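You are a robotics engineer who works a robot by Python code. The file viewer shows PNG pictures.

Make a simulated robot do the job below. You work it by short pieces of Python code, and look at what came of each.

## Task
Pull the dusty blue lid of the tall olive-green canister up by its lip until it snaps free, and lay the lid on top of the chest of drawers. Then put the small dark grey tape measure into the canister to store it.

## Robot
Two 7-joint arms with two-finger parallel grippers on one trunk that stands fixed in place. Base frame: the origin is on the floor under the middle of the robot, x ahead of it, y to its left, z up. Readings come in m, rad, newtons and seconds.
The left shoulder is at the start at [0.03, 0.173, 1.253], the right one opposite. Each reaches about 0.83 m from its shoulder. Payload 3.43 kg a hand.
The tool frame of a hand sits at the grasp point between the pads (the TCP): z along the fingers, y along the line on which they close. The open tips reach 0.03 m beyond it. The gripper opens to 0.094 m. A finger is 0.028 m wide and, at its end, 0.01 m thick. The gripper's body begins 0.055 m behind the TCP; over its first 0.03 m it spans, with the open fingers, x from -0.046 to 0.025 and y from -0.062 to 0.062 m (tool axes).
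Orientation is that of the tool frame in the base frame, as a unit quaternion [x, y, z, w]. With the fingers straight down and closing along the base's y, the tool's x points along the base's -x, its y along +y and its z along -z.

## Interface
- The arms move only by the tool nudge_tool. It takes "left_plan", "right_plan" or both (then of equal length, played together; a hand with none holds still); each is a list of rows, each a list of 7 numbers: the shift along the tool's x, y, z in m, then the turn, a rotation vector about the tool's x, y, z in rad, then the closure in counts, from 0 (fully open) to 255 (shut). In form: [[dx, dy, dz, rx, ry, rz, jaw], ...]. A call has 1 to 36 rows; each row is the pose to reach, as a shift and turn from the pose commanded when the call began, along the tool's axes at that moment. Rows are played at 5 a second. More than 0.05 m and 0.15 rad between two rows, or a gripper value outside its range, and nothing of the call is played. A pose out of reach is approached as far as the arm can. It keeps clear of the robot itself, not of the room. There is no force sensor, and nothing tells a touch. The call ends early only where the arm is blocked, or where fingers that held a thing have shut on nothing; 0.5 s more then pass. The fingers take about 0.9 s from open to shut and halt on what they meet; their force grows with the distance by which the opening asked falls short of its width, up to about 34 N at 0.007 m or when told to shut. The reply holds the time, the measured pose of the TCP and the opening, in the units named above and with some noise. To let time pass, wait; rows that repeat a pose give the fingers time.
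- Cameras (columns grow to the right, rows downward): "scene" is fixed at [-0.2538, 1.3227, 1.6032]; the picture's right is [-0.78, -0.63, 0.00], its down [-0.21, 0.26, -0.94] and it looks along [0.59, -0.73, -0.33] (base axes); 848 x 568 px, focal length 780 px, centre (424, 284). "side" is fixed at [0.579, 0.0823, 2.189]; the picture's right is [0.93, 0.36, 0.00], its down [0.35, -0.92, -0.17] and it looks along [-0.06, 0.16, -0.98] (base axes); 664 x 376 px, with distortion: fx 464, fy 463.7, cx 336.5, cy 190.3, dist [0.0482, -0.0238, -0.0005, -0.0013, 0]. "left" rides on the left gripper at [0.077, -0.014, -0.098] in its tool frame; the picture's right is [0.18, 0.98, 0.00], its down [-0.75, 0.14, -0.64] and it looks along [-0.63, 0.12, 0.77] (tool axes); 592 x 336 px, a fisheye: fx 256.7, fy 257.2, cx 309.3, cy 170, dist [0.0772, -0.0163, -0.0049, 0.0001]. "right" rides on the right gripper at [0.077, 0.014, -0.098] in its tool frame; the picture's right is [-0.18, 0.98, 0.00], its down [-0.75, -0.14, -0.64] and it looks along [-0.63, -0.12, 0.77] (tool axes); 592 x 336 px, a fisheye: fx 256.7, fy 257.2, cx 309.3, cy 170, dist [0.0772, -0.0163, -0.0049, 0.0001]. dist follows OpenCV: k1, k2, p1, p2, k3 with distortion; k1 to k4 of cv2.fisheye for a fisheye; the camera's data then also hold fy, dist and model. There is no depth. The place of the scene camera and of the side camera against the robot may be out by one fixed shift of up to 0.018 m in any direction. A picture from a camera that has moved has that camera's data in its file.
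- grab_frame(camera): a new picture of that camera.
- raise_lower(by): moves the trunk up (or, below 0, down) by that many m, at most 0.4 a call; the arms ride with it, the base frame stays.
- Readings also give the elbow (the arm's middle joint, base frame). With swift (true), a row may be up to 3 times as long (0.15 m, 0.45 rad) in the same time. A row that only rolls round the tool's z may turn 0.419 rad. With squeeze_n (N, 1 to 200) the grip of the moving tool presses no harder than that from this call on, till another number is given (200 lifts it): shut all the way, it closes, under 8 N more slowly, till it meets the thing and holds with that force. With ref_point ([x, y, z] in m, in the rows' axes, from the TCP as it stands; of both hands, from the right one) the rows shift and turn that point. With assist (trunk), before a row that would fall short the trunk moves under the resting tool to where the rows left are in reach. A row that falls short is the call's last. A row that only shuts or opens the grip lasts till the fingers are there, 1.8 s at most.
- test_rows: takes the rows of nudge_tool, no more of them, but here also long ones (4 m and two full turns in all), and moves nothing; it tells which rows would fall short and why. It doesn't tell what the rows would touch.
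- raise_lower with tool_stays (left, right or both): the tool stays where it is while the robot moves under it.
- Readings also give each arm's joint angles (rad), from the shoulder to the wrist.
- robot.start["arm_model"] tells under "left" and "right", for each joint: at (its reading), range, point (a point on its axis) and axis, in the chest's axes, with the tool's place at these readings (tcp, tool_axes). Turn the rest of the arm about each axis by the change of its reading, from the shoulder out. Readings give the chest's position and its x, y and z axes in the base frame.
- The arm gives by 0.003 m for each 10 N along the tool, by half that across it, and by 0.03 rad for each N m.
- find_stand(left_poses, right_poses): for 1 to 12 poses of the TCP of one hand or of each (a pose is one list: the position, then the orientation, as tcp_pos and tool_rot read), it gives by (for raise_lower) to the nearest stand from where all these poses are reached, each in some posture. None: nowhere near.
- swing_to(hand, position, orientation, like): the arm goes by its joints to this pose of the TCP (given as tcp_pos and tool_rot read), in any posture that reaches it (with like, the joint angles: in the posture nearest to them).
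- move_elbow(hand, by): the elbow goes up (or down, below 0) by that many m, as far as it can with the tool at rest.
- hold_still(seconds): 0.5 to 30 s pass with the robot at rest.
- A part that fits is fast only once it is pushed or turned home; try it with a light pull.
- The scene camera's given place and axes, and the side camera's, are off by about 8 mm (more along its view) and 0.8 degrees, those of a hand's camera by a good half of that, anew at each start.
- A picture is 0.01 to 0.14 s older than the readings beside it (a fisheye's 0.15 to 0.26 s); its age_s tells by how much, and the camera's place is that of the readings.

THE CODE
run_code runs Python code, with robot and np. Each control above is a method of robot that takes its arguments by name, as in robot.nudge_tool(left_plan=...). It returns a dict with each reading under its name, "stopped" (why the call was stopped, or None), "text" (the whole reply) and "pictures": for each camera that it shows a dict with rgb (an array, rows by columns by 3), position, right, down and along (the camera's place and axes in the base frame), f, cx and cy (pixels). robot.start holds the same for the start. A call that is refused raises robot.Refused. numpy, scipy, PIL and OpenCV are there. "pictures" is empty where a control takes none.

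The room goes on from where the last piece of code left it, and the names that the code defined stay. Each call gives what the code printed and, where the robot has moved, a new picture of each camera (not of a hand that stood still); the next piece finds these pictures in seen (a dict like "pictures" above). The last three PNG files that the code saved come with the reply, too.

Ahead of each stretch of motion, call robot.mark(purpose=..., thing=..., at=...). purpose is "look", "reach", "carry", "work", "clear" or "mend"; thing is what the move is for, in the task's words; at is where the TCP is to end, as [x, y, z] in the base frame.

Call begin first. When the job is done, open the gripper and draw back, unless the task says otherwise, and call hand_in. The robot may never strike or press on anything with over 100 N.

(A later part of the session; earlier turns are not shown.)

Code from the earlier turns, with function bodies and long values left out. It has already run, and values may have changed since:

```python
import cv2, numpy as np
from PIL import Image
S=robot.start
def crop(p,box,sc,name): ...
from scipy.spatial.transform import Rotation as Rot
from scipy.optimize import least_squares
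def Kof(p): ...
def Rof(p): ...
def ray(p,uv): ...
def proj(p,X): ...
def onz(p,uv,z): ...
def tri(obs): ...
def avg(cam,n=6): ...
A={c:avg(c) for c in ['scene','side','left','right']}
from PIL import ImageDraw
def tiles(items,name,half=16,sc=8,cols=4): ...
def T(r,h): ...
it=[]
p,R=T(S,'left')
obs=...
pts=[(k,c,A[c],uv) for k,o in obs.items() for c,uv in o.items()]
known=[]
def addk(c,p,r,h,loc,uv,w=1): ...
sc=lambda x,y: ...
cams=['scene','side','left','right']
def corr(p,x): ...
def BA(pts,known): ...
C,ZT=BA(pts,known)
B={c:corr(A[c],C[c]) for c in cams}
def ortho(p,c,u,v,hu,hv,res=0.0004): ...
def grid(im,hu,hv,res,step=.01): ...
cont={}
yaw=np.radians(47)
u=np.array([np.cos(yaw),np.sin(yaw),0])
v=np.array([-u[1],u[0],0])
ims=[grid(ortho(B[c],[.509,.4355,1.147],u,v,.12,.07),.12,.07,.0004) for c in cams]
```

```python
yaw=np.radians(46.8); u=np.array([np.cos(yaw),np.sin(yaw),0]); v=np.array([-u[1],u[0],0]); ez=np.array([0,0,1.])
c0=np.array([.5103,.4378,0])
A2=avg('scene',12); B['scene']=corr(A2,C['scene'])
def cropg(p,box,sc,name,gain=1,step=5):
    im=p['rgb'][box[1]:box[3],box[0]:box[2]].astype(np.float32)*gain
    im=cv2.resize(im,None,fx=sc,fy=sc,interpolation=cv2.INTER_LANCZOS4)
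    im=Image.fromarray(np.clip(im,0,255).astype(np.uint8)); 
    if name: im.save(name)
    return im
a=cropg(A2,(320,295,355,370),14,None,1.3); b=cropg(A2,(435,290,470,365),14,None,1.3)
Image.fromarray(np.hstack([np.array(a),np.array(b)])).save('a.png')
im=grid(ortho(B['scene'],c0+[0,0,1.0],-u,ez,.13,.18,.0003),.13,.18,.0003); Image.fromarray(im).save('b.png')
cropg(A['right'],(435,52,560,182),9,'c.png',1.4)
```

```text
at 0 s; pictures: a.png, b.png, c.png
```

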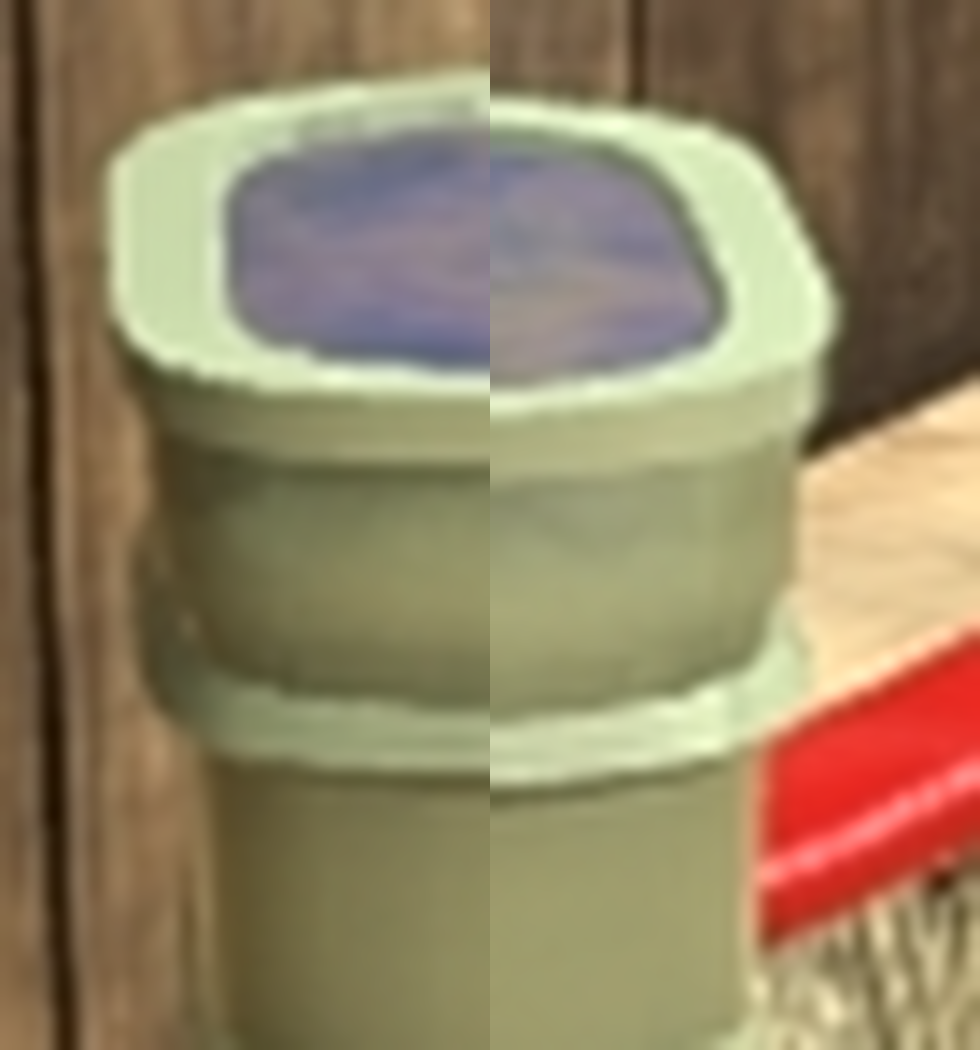

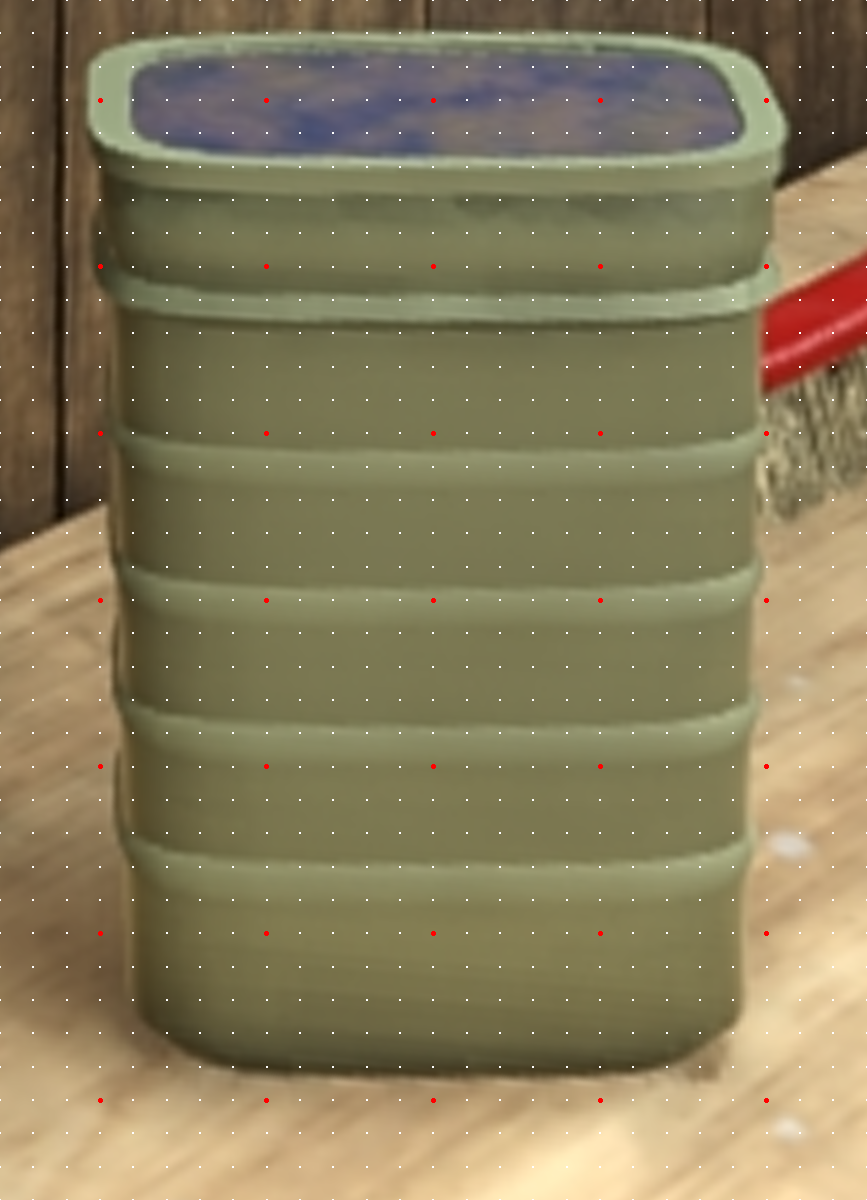

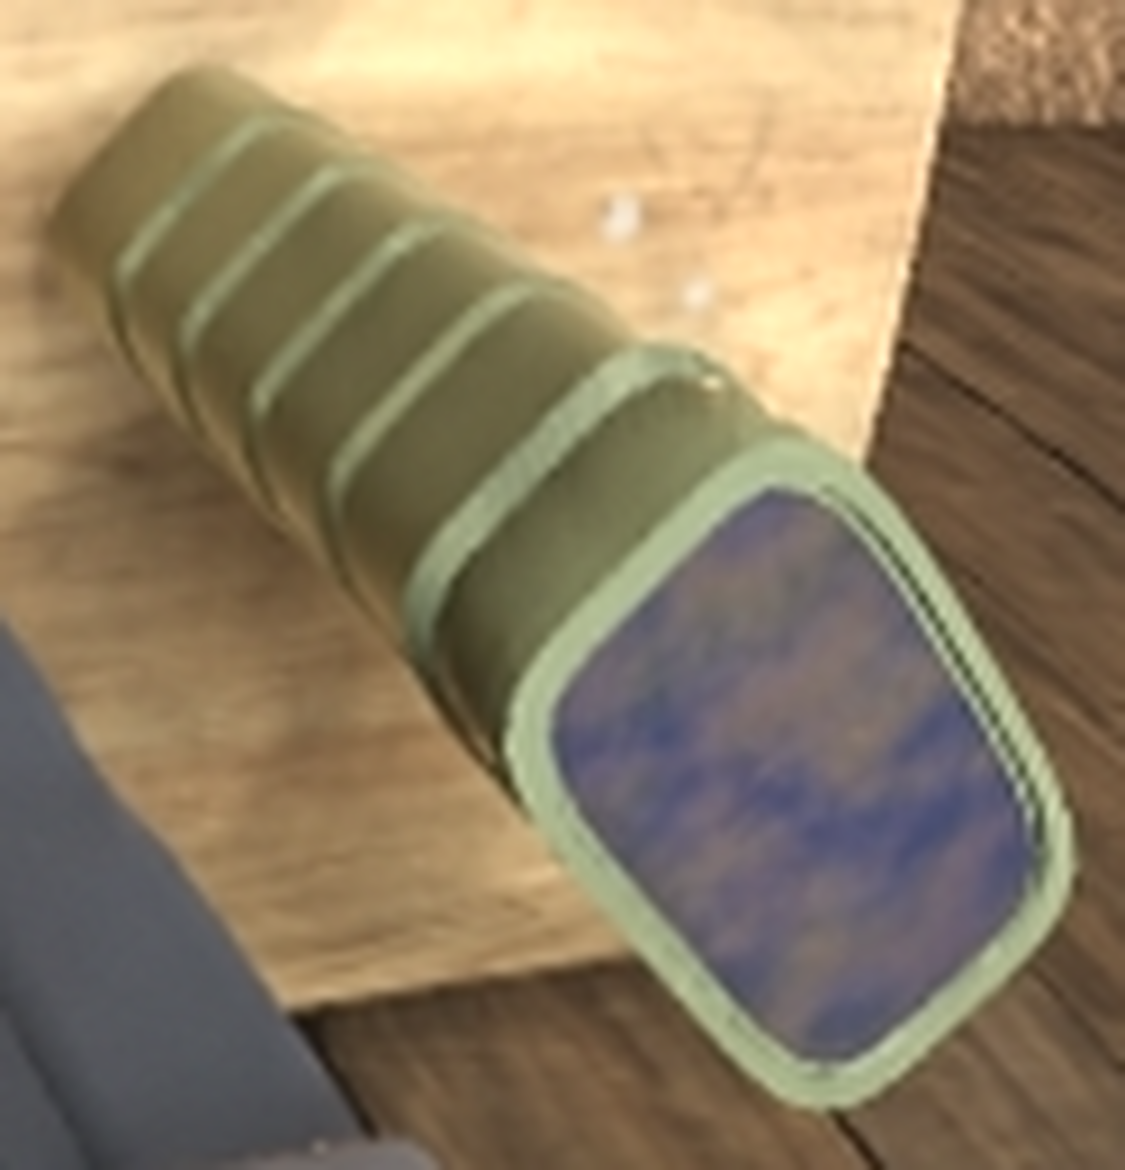

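```python
im=grid(ortho(B['right'],c0-0.06*u+[0,0,1.03],-v,ez,.08,.18,.0003),.08,.18,.0003)
im2=grid(ortho(B['right'],c0-0.10*u+[0,0,1.03],-v,ez,.08,.18,.0003),.08,.18,.0003)
Image.fromarray(np.clip(np.hstack([im,im2])*1.3,0,255).astype(np.uint8)).save('a.png')
def ring(a,b,z,n=4.5,c=None,N=200):
    c=c0 if c is None else c
    t=np.linspace(0,2*np.pi,N); r=(np.abs(np.cos(t))**n+np.abs(np.sin(t))**n)**(-1/n)
    return c+np.outer(a*r*np.cos(t),u)+np.outer(b*r*np.sin(t),v)+z*ez
def overlay(p,curves,box,sc,name=None,gain=1.2):
    im=cropg(p,box,sc,None,gain); d=ImageDraw.Draw(im)
    cols=[(255,0,0),(0,255,255),(255,0,255),(255,255,0),(255,255,255),(0,0,255)]
    for i,cv in enumerate(curves):
        q=(proj(p,cv)+.5-box[:2])*sc
        for x,y in q: d.ellipse([x-.8,y-.8,x+.8,y+.8],fill=cols[i%6])
    if name: im.save(name)
    return im
rs=[ring(.1035,.052,1.151),ring(.1025,.051,1.104),ring(.090,.043,ZT+.003)]
a=overlay(B['scene'],rs,(320,290,470,480),6); b=overlay(B['left'],rs,(270,85,365,212),9)
o=Image.new('RGB',(a.width+b.width,max(a.height,b.height))); o.paste(a,(0,0)); o.paste(b,(a.width,0)); o.save('b.png')
a=overlay(B['side'],rs,(310,70,410,170),8); b=overlay(B['right'],rs,(435,52,560,182),7)
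o=Image.new('RGB',(a.width+b.width,max(a.height,b.height))); o.paste(a,(0,0)); o.paste(b,(a.width,0)); o.save('c.png')
```

```text
at 0 s; pictures: a.png, b.png, c.png
```

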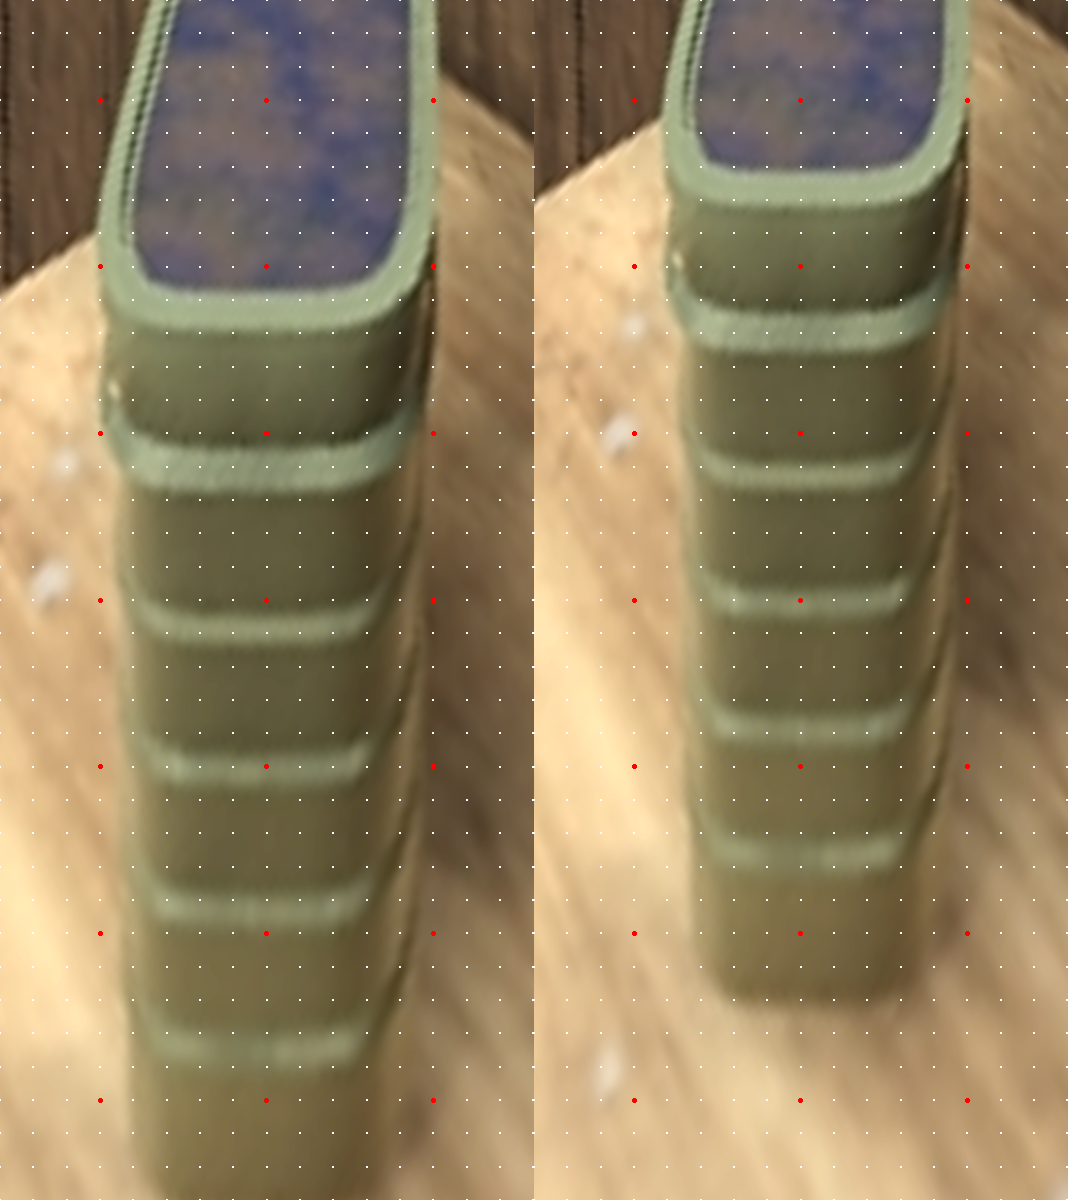

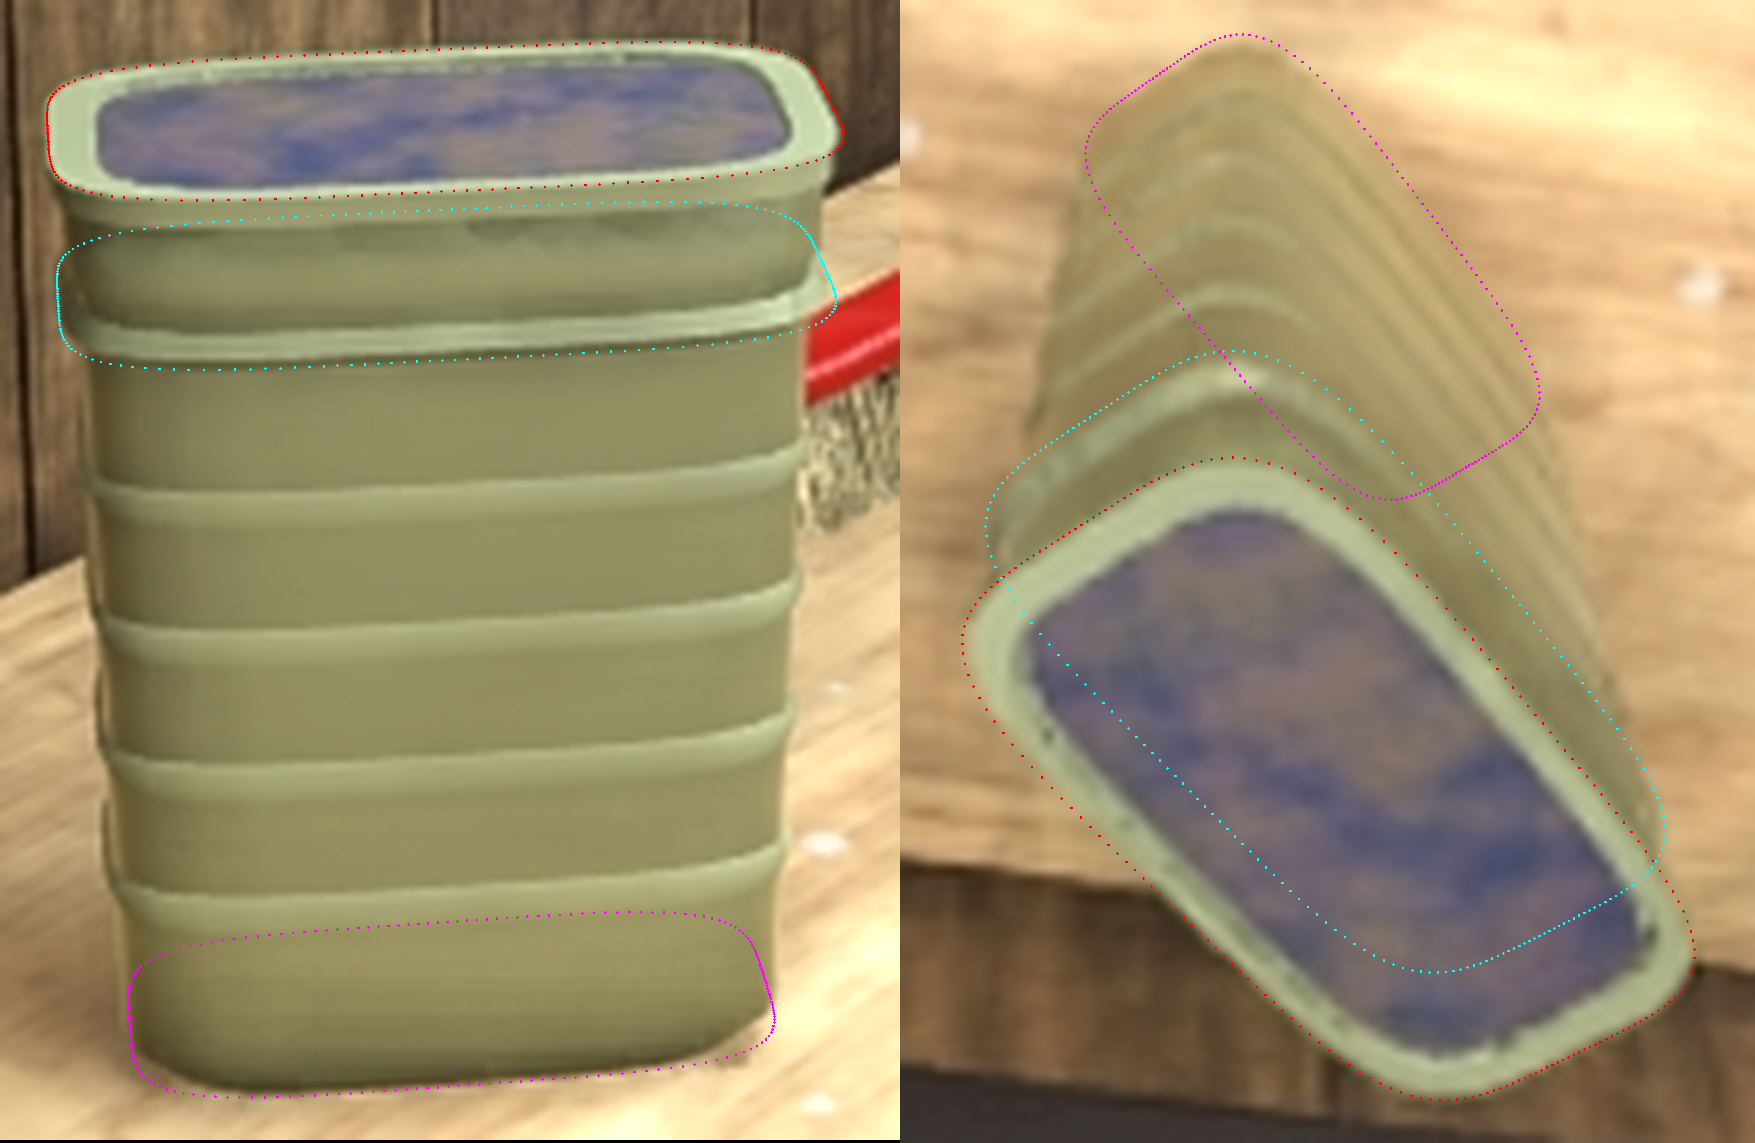

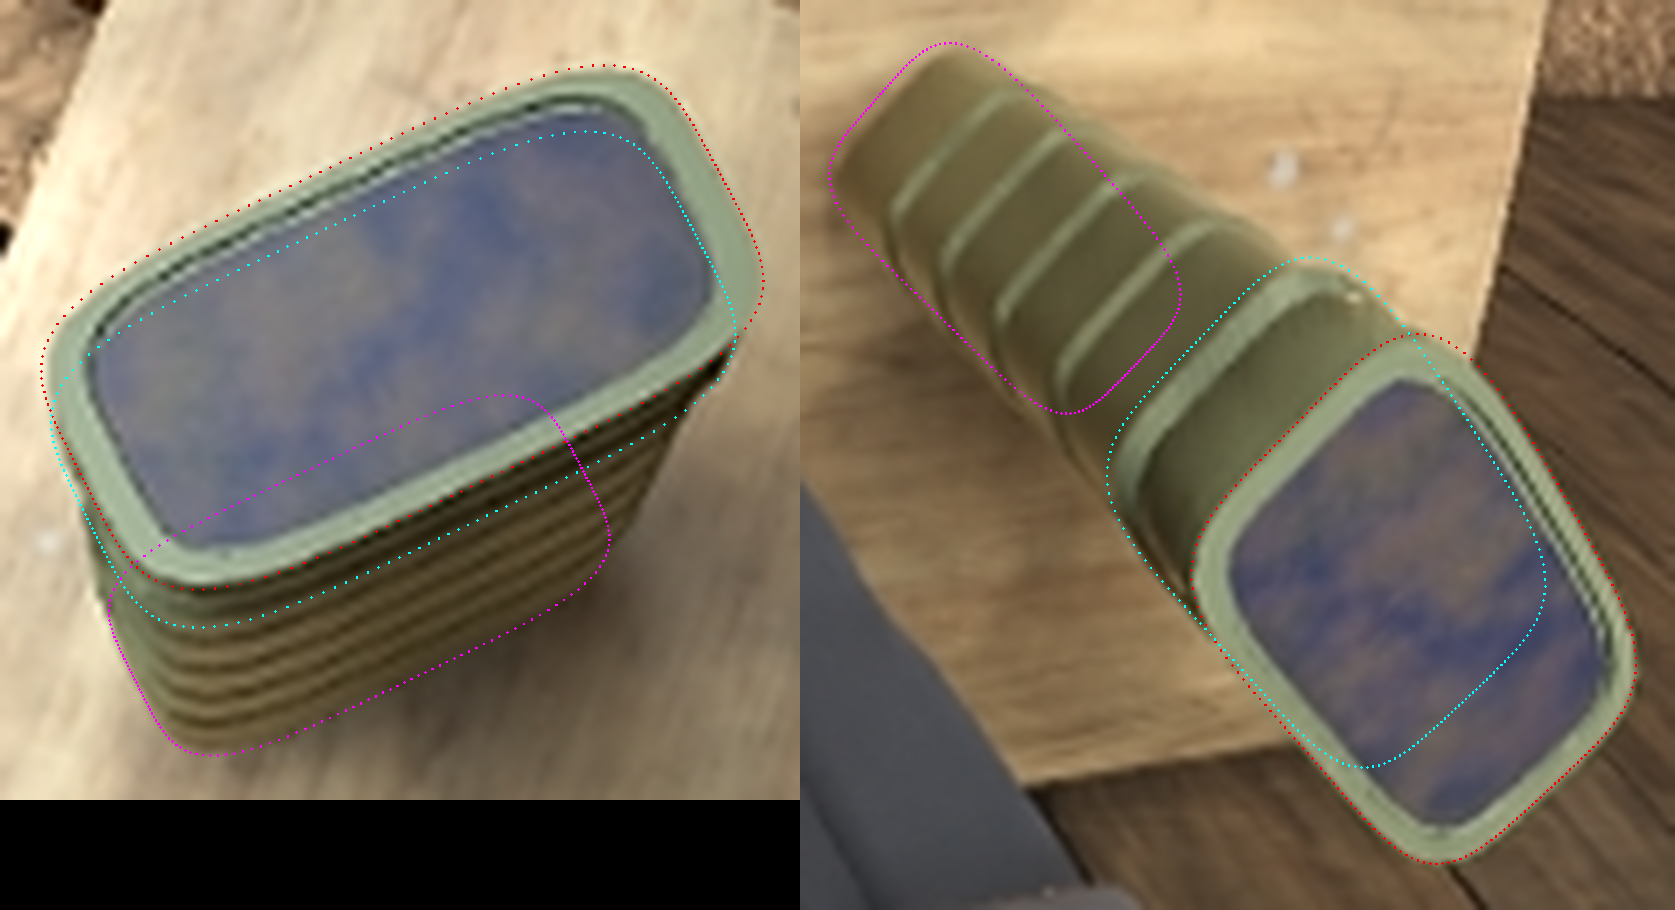

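```python
from scipy.spatial.transform import Slerp
from scipy.interpolate import CubicSpline
AM=S['arm_model']
def fk(h,q,chest=np.array([0,0,1.253])):
    m=AM[h]; R=np.eye(3); t=np.zeros(3); pts=[]
    for i in range(7):
        p=np.array(m['point'][i]); pts.append(R@p+t+chest)
        a=np.array(m['axis'][i]); Ri=Rot.from_rotvec(a/np.linalg.norm(a)*(q[i]-m['at'][i])).as_matrix()
        t=R@(p-Ri@p)+t; R=R@Ri
    return R@np.array(m['tcp'])+t+chest,R@np.array(m['tool_axes']).T,np.array(pts)
def ik(h,p,R,q0,chest=np.array([0,0,1.253])):
    lo,hi=np.array(AM[h]['range']).T
    def f(q):
        P_,R_,_=fk(h,q,chest); return np.r_[(P_-p)*10,Rot.from_matrix(R_.T@R).as_rotvec()*3,(q-q0)*.02]
    s=least_squares(f,np.clip(q0,lo+.021,hi-.021),bounds=(lo+.02,hi-.02)); return s.x,np.linalg.norm(s.fun[:6])
R0=np.diag([-1.,1,-1])
cmd={'left':[np.array([.2348,.3597,1.4609]),R0.copy(),0],'right':[np.array([.2933,.0484,1.3966]),R0.copy(),0]}
def Rpose(yaw_,pitch):  # pitch 0 = fingers down, 90 = level along heading
    return Rot.from_euler('z',yaw_,degrees=True).as_matrix()@Rot.from_euler('y',-pitch,degrees=True).as_matrix()@R0
def can(uu,vv,z): return c0+uu*u+vv*v+z*ez
def tocan(X): 
    d=np.array(X)-c0; return np.stack([d@u,d@v,d[...,2]],-1)
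def ease(n,r=.3):
    t=(np.arange(n)+.5)/n; w=np.minimum(1,np.minimum(t,1-t)/r); w=np.sin(w*np.pi/2); return np.cumsum(w)/w.sum()
def bez(ctrl,s):
    P_=[np.array(c,float) for c in ctrl]
    while len(P_)>1: P_=[(1-s)*a+s*b for a,b in zip(P_[:-1],P_[1:])]
    return P_[0]
def path(h,p1,R1=None,j1=None,n=10,via=(),start=None,rot=(0,1)):
    p0,Ra,j0=start or cmd[h]; R1=Ra if R1 is None else R1; j1=j0 if j1 is None else j1
    sl=Slerp([0,1],Rot.from_matrix([Ra,R1])); ctrl=[p0,*via,p1]
    ss=np.linspace(0,1,300); X=np.array([bez(ctrl,s) for s in ss]); L=np.r_[0,np.cumsum(np.linalg.norm(np.diff(X,axis=0),axis=1))]+ss*1e-9
    out=[]
    for s in ease(n):
        s=min(s,1); sr=np.clip((s-rot[0])/(rot[1]-rot[0]),0,1)
        out.append([bez(ctrl,np.interp(s*L[-1],L,ss)),sl(sr).as_matrix(),j0+(j1-j0)*s])
    return out
def rows(h,pl):
    p0,Ra,_=cmd[h]
    return [[*map(float,Ra.T@(p-p0)),*map(float,Rot.from_matrix(Ra.T@R).as_rotvec()),int(round(j))] for p,R,j in pl]
def steps(h,pl):
    a=[cmd[h]]+pl
    return max(np.linalg.norm(x[0]-y[0]) for x,y in zip(a,a[1:])),max(Rot.from_matrix(x[1].T@y[1]).magnitude() for x,y in zip(a,a[1:]))
last=S
def test(**pl):
    for h in pl: print(h,'steps',np.round(steps(h,pl[h]),3))
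    r=robot.test_rows(**{h+'_plan':rows(h,pl[h]) for h in pl}); print(r['text'])
def report(r):
    print('t',r['t'],'stopped',r['stopped'],'chest',r['chest position'])
    for h in ('left','right'):
        p,R=T(r,h); print(h,p,'can',tocan(p),'err mm',np.round((p-cmd[h][0])*1000,1),'rot',np.round(Rot.from_matrix(cmd[h][1].T@R).as_rotvec(),3),'w',r[h+'_gripper_width'],'q',r[h+'_joint angles'],'elb',r[h+'_elbow'])
def go(opts={},**pl):
    global last
    r=robot.nudge_tool(**{h+'_plan':rows(h,pl[h]) for h in pl},**opts)
    for h in pl: cmd[h]=list(pl[h][-1])
    last=r; report(r)
    if r['stopped']: print(r['text'])
    return r
def sim(h,pl,q=None,every=3):
    q=np.array(last[h+'_joint angles']) if q is None else q
    for i,(p,R,j) in enumerate(pl):
        q,e=ik(h,p,R,q,np.array(last['chest position']))
        if i%every==0 or i==len(pl)-1:
            pts_=fk(h,q,np.array(last['chest position']))[2]; print(i,np.round(q,2),'err',round(e,3),'elb',np.round(pts_[3],2),'wr',np.round(pts_[5],2))
    return q
RR=Rpose(46.8,90); RL=Rpose(46.8,8)
pr=path('right',can(-.175,0,1.05),RR,n=18)
pr2=path('right',can(-.085,0,1.0),RR,n=8,start=pr[-1],via=[can(-.15,0,1.0)])
pl=path('left',can(-.15,0,1.19),RL,n=18)
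pl2=path('left',can(-.095,0,1.13),RL,n=8,start=pl[-1])
test(right=pr+pr2,left=pl+pl2)
sim('right',pr+pr2); sim('left',pl+pl2)
```

```text
right steps [0.032 0.123]
left steps [0.023 0.059]
right hand would fall short: row 15, 16, 17, 18, 19, 20, 21, 22, 23, 24, 25, 26 (row 15: joint 5, 7 at its end (1 is at the shoulder); short by 0.018 m and 0.07 rad; another posture of the arm reaches the last pose; with assist the robot looks for a place from which the rows are in reach)
0 [-0.85  0.28  0.06  1.58 -0.24  1.55  0.94] err 0.0 elb [ 0.11 -0.19  1.57] wr [0.29 0.05 1.6 ]
3 [-0.88  0.27  0.07  1.79 -0.36  1.18  0.98] err 0.0 elb [ 0.1  -0.19  1.57] wr [0.26 0.07 1.54]
6 [-1.    0.35 -0.01  2.06 -0.77  0.62  1.28] err 0.0 elb [ 0.11 -0.16  1.57] wr [0.23 0.09 1.44]
9 [-0.98  0.61  0.02  2.21 -2.13  0.55  2.52] err 0.0 elb [ 0.15 -0.09  1.54] wr [0.22 0.11 1.32]
12 [-0.86  1.03  0.09  2.13 -2.76  1.08  2.88] err 0.0 elb [ 0.22 -0.01  1.46] wr [0.22 0.13 1.19]
15 [-1.02  1.4  -0.08  1.84 -2.84  1.34  2.98] err 0.244 elb [0.2  0.08 1.36] wr [0.23 0.17 1.08]
18 [-1.04  1.51 -0.11  1.73 -2.84  1.38  2.98] err 0.305 elb [0.2  0.09 1.33] wr [0.23 0.18 1.05]
21 [-1.02  1.65 -0.14  1.49 -2.84  1.28  2.98] err 0.304 elb [0.2  0.1  1.29] wr [0.26 0.21 1.01]
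24 [-1.    1.76 -0.19  1.21 -2.84  1.11  2.98] err 0.262 elb [0.2  0.1  1.25] wr [0.29 0.24 1.  ]
25 [-1.    1.77 -0.2   1.17 -2.84  1.09  2.98] err 0.255 elb [0.2  0.1  1.25] wr [0.3  0.25 1.  ]
0 [ 0.97 -0.37  0.47  1.53 -0.14  1.76 -0.54] err 0.0 elb [-0.01  0.21  1.57] wr [0.24 0.36 1.66]
3 [ 1.   -0.35  0.53  1.65 -0.13  1.61 -0.38] err 0.0 elb [0.   0.21 1.57] wr [0.26 0.35 1.63]
6 [ 1.05 -0.3   0.63  1.8  -0.15  1.39 -0.12] err 0.0 elb [0.01 0.22 1.57] wr [0.29 0.34 1.57]
9 [ 1.09 -0.17  0.77  1.9  -0.25  1.19  0.22] err 0.0 elb [0.04 0.25 1.57] wr [0.32 0.33 1.51]
12 [ 1.05  0.03  0.86  1.95 -0.49  1.05  0.65] err 0.0 elb [0.07 0.3  1.55] wr [0.35 0.32 1.45]
15 [ 0.93  0.22  0.82  1.95 -0.72  1.    1.02] err 0.0 elb [0.11 0.34 1.52] wr [0.38 0.31 1.4 ]
18 [ 0.9   0.27  0.79  1.94 -0.78  0.98  1.1 ] err 0.0 elb [0.12 0.34 1.51] wr [0.39 0.31 1.39]
21 [ 0.88  0.37  0.75  1.89 -0.86  0.97  1.11] err 0.0 elb [0.14 0.36 1.49] wr [0.41 0.33 1.36]
24 [ 0.87  0.47  0.7   1.82 -0.92  0.95  1.11] err 0.0 elb [0.16 0.38 1.47] wr [0.42 0.35 1.34]
25 [ 0.87  0.48  0.7   1.81 -0.93  0.95  1.11] err 0.0 elb [0.16 0.38 1.47] wr [0.43 0.35 1.33]
at 0 s; pictures: scene, side
```

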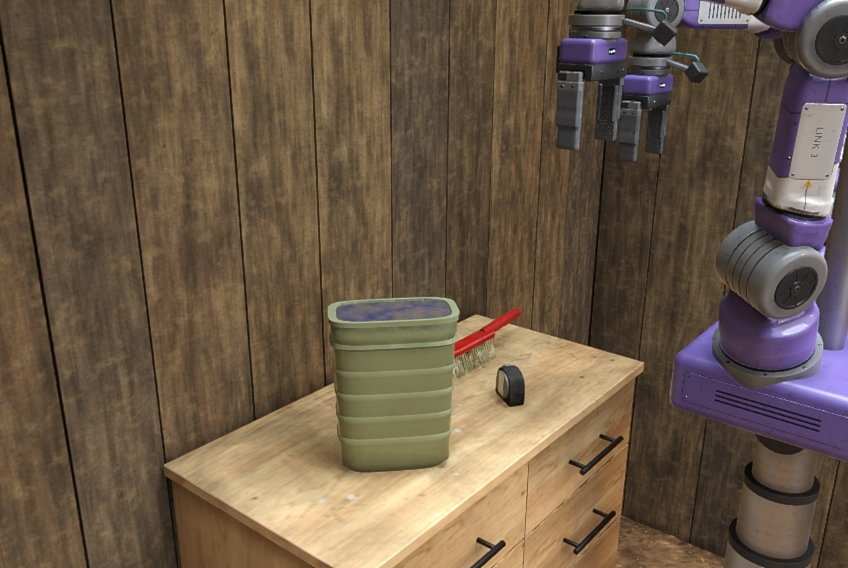

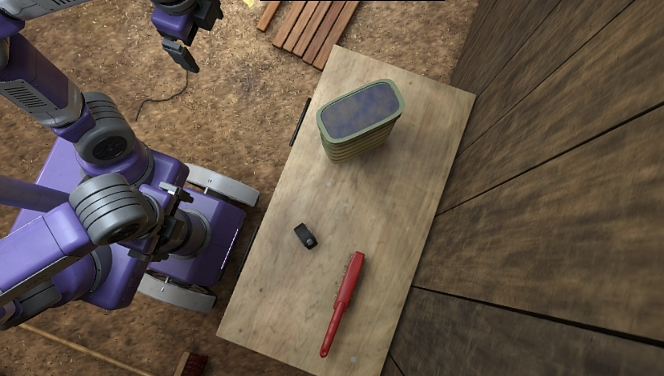

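```python
def jpath(h,p1,R1,qguess,n,j1=None):
    ch=np.array(last['chest position']); p0,Ra,j0=cmd[h]; j1=j0 if j1 is None else j1
    qa,_=ik(h,p0,Ra,np.array(last[h+'_joint angles']),ch); qb,e=ik(h,p1,R1,np.array(qguess,float),ch); qb,e=ik(h,p1,R1,qb,ch); print('qb',qb,e)
    out=[]
    for s in ease(n):
        p,R,_=fk(h,qa+(qb-qa)*s,ch); out.append([p,Rot.from_matrix(R).as_matrix(),j0+(j1-j0)*s])
    out[-1]=[np.array(p1),R1,j1]; return out
pr=jpath('right',can(-.175,0,1.05),RR,[-.7,1.4,.2,1.8,0,-1.3,0],18)
pr2=path('right',can(-.085,0,1.0),RR,n=8,start=pr[-1],via=[can(-.15,0,1.0)])
print(np.array([tocan(x[0]) for x in pr]))
test(right=pr+pr2,left=pl+pl2)
sim('right',pr+pr2)
```

```text
qb [-0.8088  1.4744  0.0284  1.7722  0.0326 -1.4238 -0.2706] 6.449444654037262e-09
[[-0.4248 -0.1061  1.3919]
 [-0.4029 -0.0995  1.3782]
 [-0.37   -0.0886  1.3568]
 [-0.3304 -0.0743  1.3299]
 [-0.2894 -0.0582  1.3001]
 [-0.2514 -0.0422  1.2702]
 [-0.2184 -0.0276  1.2416]
 [-0.1906 -0.0149  1.2143]
 [-0.1681 -0.0046  1.1883]
 [-0.1511  0.0031  1.1637]
 [-0.1399  0.0082  1.1406]
 [-0.1346  0.0106  1.119 ]
 [-0.1353  0.0106  1.0991]
 [-0.1418  0.0086  1.0815]
 [-0.1522  0.0057  1.0676]
 [-0.1634  0.0027  1.0577]
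 [-0.1719  0.0007  1.0519]
 [-0.175   0.      1.05  ]]
right steps [0.053 0.141]
left steps [0.023 0.059]
every row is in reach
0 [-0.85  0.3   0.06  1.57 -0.23  1.55  0.93] err 0.0 elb [ 0.11 -0.18  1.56] wr [0.3  0.05 1.6 ]
3 [-0.8   0.46  0.11  1.59 -0.22  1.14  0.78] err 0.0 elb [ 0.15 -0.15  1.55] wr [0.32 0.1  1.53]
6 [-0.75  0.72  0.16  1.64 -0.28  0.51  0.62] err 0.0 elb [ 0.2  -0.09  1.52] wr [0.34 0.15 1.41]
9 [-0.87  0.96 -0.03  1.68 -0.34 -0.15  0.55] err 0.0 elb [ 0.21 -0.02  1.47] wr [0.33 0.18 1.29]
12 [-1.05  1.24 -0.25  1.73 -0.08 -0.79  0.32] err 0.0 elb [0.2  0.06 1.41] wr [0.3  0.18 1.16]
15 [-1.13  1.47 -0.3   1.76  0.18 -1.27  0.13] err 0.0 elb [0.18 0.1  1.35] wr [0.26 0.17 1.07]
18 [-1.14  1.54 -0.3   1.75  0.25 -1.37  0.09] err 0.0 elb [0.17 0.11 1.33] wr [0.25 0.16 1.05]
21 [-1.09  1.67 -0.31  1.52  0.24 -1.28  0.07] err 0.0 elb [0.19 0.11 1.29] wr [0.28 0.19 1.01]
24 [-1.04  1.76 -0.32  1.25  0.24 -1.12  0.04] err 0.0 elb [0.2  0.11 1.25] wr [0.31 0.22 1.  ]
25 [-1.04  1.77 -0.32  1.22  0.24 -1.1   0.04] err 0.0 elb [0.2  0.11 1.25] wr [0.31 0.23 1.  ]
at 0 s; pictures: scene, side
```

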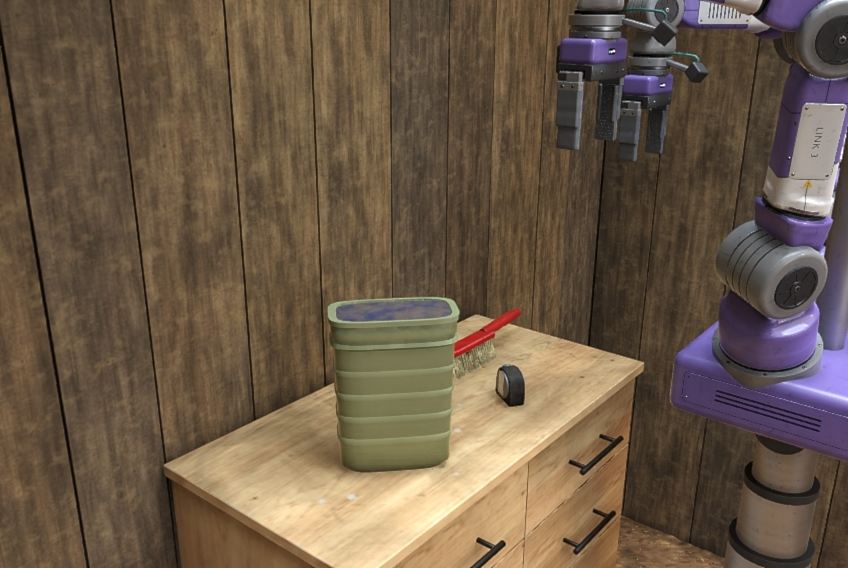

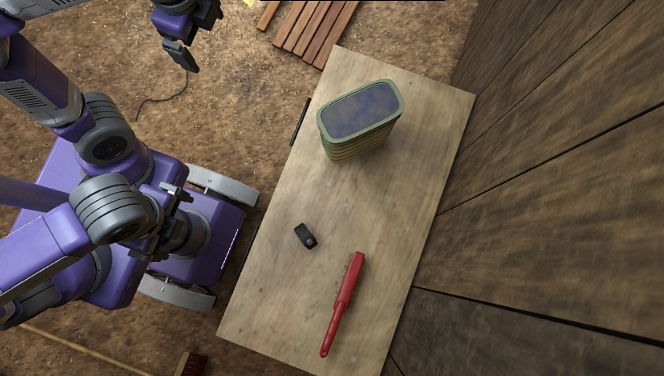

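```python
def jpath2(h,p1,R1,qguess,n,j1=None,via=()):
    ch=np.array(last['chest position']); p0,Ra,j0=cmd[h]; j1=j0 if j1 is None else j1
    qa,_=ik(h,p0,Ra,np.array(last[h+'_joint angles']),ch); qb,e=ik(h,p1,R1,np.array(qguess,float),ch); qb,e=ik(h,p1,R1,qb,ch); print('qb',qb,e)
    base=path(h,p1,R1,j1,n,via); out=[]
    for s,b in zip(ease(n),base):
        qi=qa+(qb-qa)*s
        q=least_squares(lambda q:np.r_[(fk(h,q,ch)[0]-b[0])*200,(q-qi)*[1,1,1,1,3,2,3]],qi).x
        out.append([b[0],Rot.from_matrix(fk(h,q,ch)[1]).as_matrix(),b[2]])
    out[-1]=[np.array(p1),R1,j1]; return out
pr=jpath2('right',can(-.175,0,1.05),RR,[-.7,1.4,.2,1.8,0,-1.3,0],19,via=[can(-.25,-.02,1.22)])
pr2=path('right',can(-.085,0,1.0),RR,n=8,start=pr[-1],via=[can(-.15,0,1.0)])
print(np.array([np.r_[tocan(x[0]),x[1][:,2]] for x in pr]))
test(right=pr+pr2)
```

```text
qb [-0.8088  1.4744  0.0284  1.7722  0.0326 -1.4238 -0.2706] 6.449444654037262e-09
[[-0.4296 -0.107   1.3939  0.0068  0.0136 -0.9999]
 [-0.4214 -0.1031  1.3859  0.0258  0.053  -0.9983]
 [-0.4086 -0.0969  1.3731  0.0541  0.1144 -0.992 ]
 [-0.3921 -0.0891  1.3563  0.0879  0.1919 -0.9775]
 [-0.3734 -0.0803  1.3367  0.1244  0.2779 -0.9525]
 [-0.354  -0.0712  1.3155  0.1616  0.364  -0.9173]
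 [-0.3349 -0.0625  1.2939  0.1988  0.4446 -0.8734]
 [-0.3162 -0.0541  1.2718  0.237   0.5183 -0.8217]
 [-0.2979 -0.0461  1.2492  0.2771  0.5842 -0.7629]
 [-0.2801 -0.0385  1.226   0.3198  0.6411 -0.6977]
 [-0.2629 -0.0313  1.2024  0.3655  0.6884 -0.6265]
 [-0.2462 -0.0246  1.1782  0.4147  0.7257 -0.549 ]
 [-0.2302 -0.0184  1.1534  0.4674  0.7525 -0.464 ]
 [-0.2149 -0.0127  1.1281  0.5231  0.7681 -0.3692]
 [-0.2012 -0.008   1.1036  0.5776  0.7714 -0.2671]
 [-0.1899 -0.0043  1.0818  0.6245  0.7632 -0.166 ]
 [-0.1817 -0.0019  1.0647  0.6586  0.7483 -0.0789]
 [-0.1767 -0.0005  1.0538  0.6783  0.7345 -0.0204]
 [-0.175   0.      1.05    0.6845  0.729  -0.    ]]
right steps [0.03  0.132]
every row is in reach
at 0 s; pictures: scene, side
```

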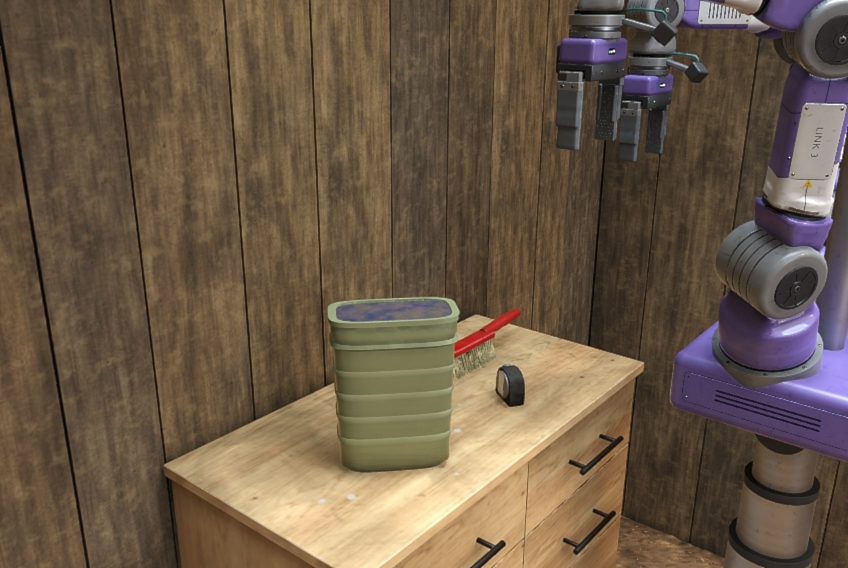

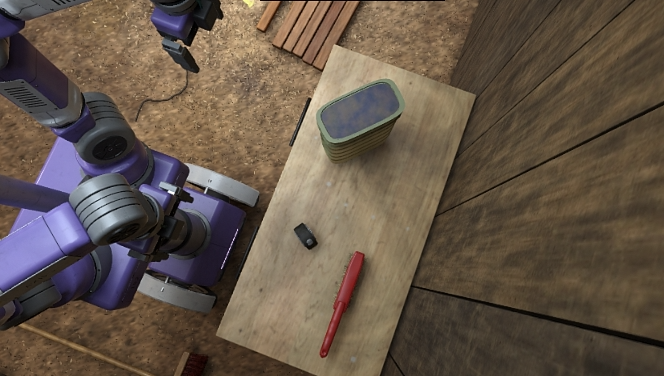

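```python
robot.mark(purpose='reach',thing='tall olive-green canister',at=list(map(float,pr[-1][0])))
r1=go(right=pr)
R1r=avg('right',8); S1=avg('scene',4); D1=avg('side',4)
cropg(R1r,(200,20,420,240),5,'a.png',1.4)
overlay(corr(R1r,C['right']),[ring(.1035,.0515,1.151,4.3),ring(.1005,.050,1.106,4.3),ring(.093,.0463,1.0,4.3)],(200,20,420,240),5,'b.png',1.4)
```

```text
t 4.2 stopped None chest [0.0001, 0.0008, 1.2517]
left [0.2346 0.3593 1.461 ] can [-0.246   0.1472  1.461 ] err mm [-0.2 -0.4  0.1] rot [0. 0. 0.] w 0.0937 q [0.965, -0.365, 0.468, 1.529, -0.145, 1.766, -0.552] elb [-0.0055, 0.2074, 1.5756]
right [0.3921 0.3096 1.0501] can [-0.1744 -0.0016  1.0501] err mm [ 1.6 -0.6  0.1] rot [-0.002  0.002 -0.001] w 0.0941 q [-1.131, 1.518, -0.29, 1.768, 0.234, -1.372, 0.082] elb [0.1777, 0.1039, 1.3363]
at 4 s; pictures: scene, right, side, a.png, b.png
```

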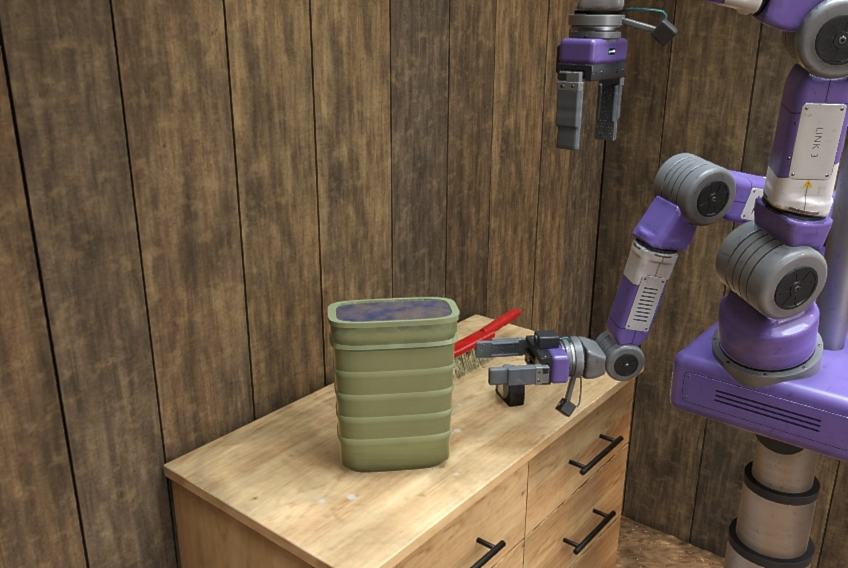

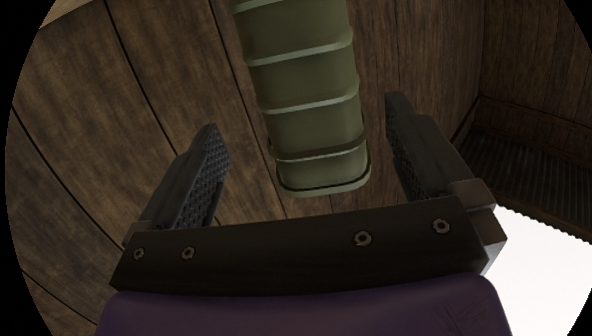

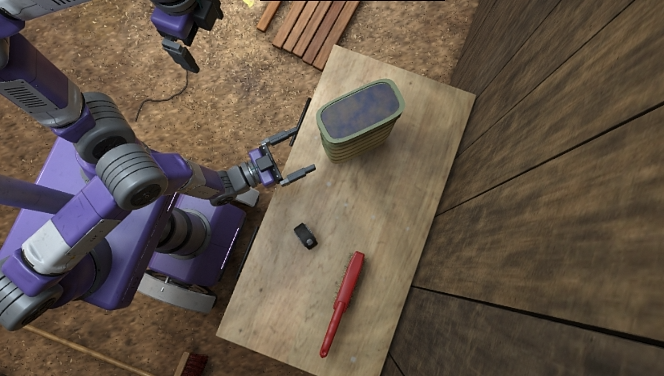

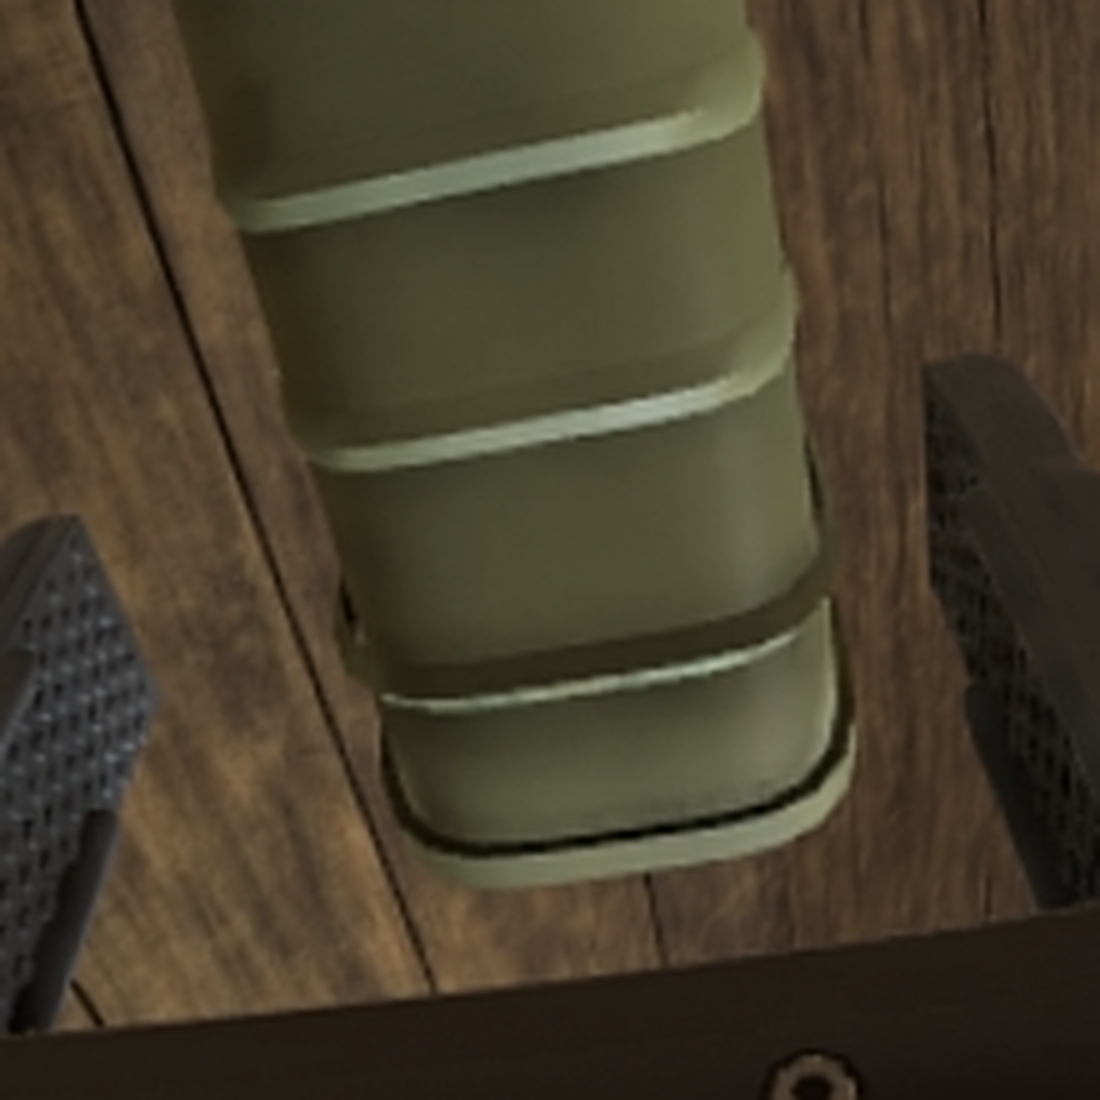

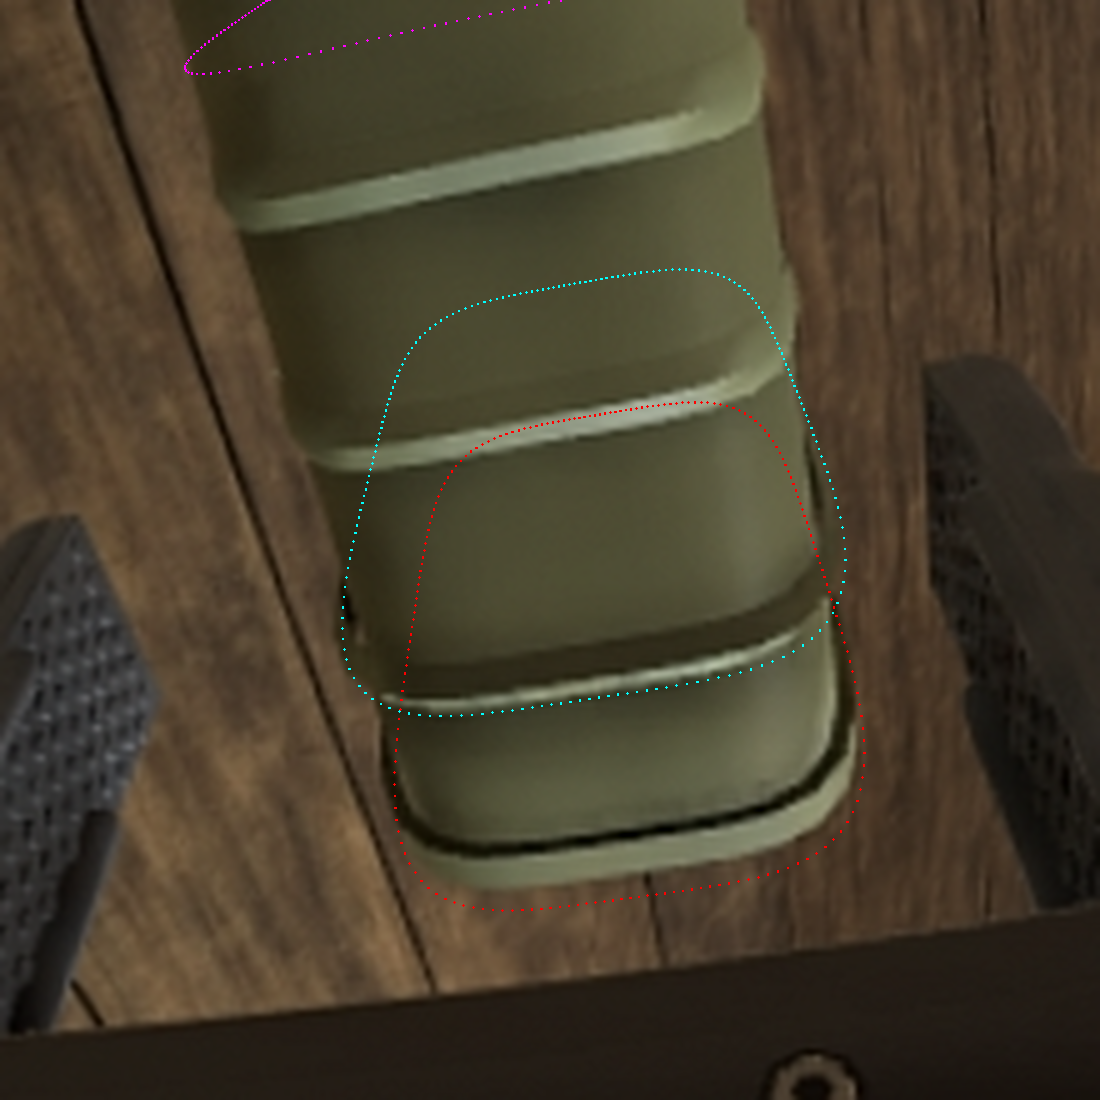

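```python
cropg(R1r,(260,120,380,205),13,'a.png',1.9)
p,R=T(r1,'right'); it=[]
for cam,im in [('scene',S1),('side',D1)]:
    q=corr(im,C[cam])
    for loc in [(-.014,-.047,.03),(.014,-.047,.03),(-.014,.047,.03),(.014,.057,.03)]:
        it.append((im,proj(q,p+R@np.array(loc))[0],cam+str(loc)))
tiles(it,'b.png',half=14,sc=10)
a=cropg(S1,(470,320,650,425),6,None,1.3); b=cropg(D1,(205,115,325,210),9,None,1.3)
Image.fromarray(np.vstack([np.array(a),np.array(b)])).save('c.png')
```

```text
at 4 s; pictures: a.png, b.png, c.png
```

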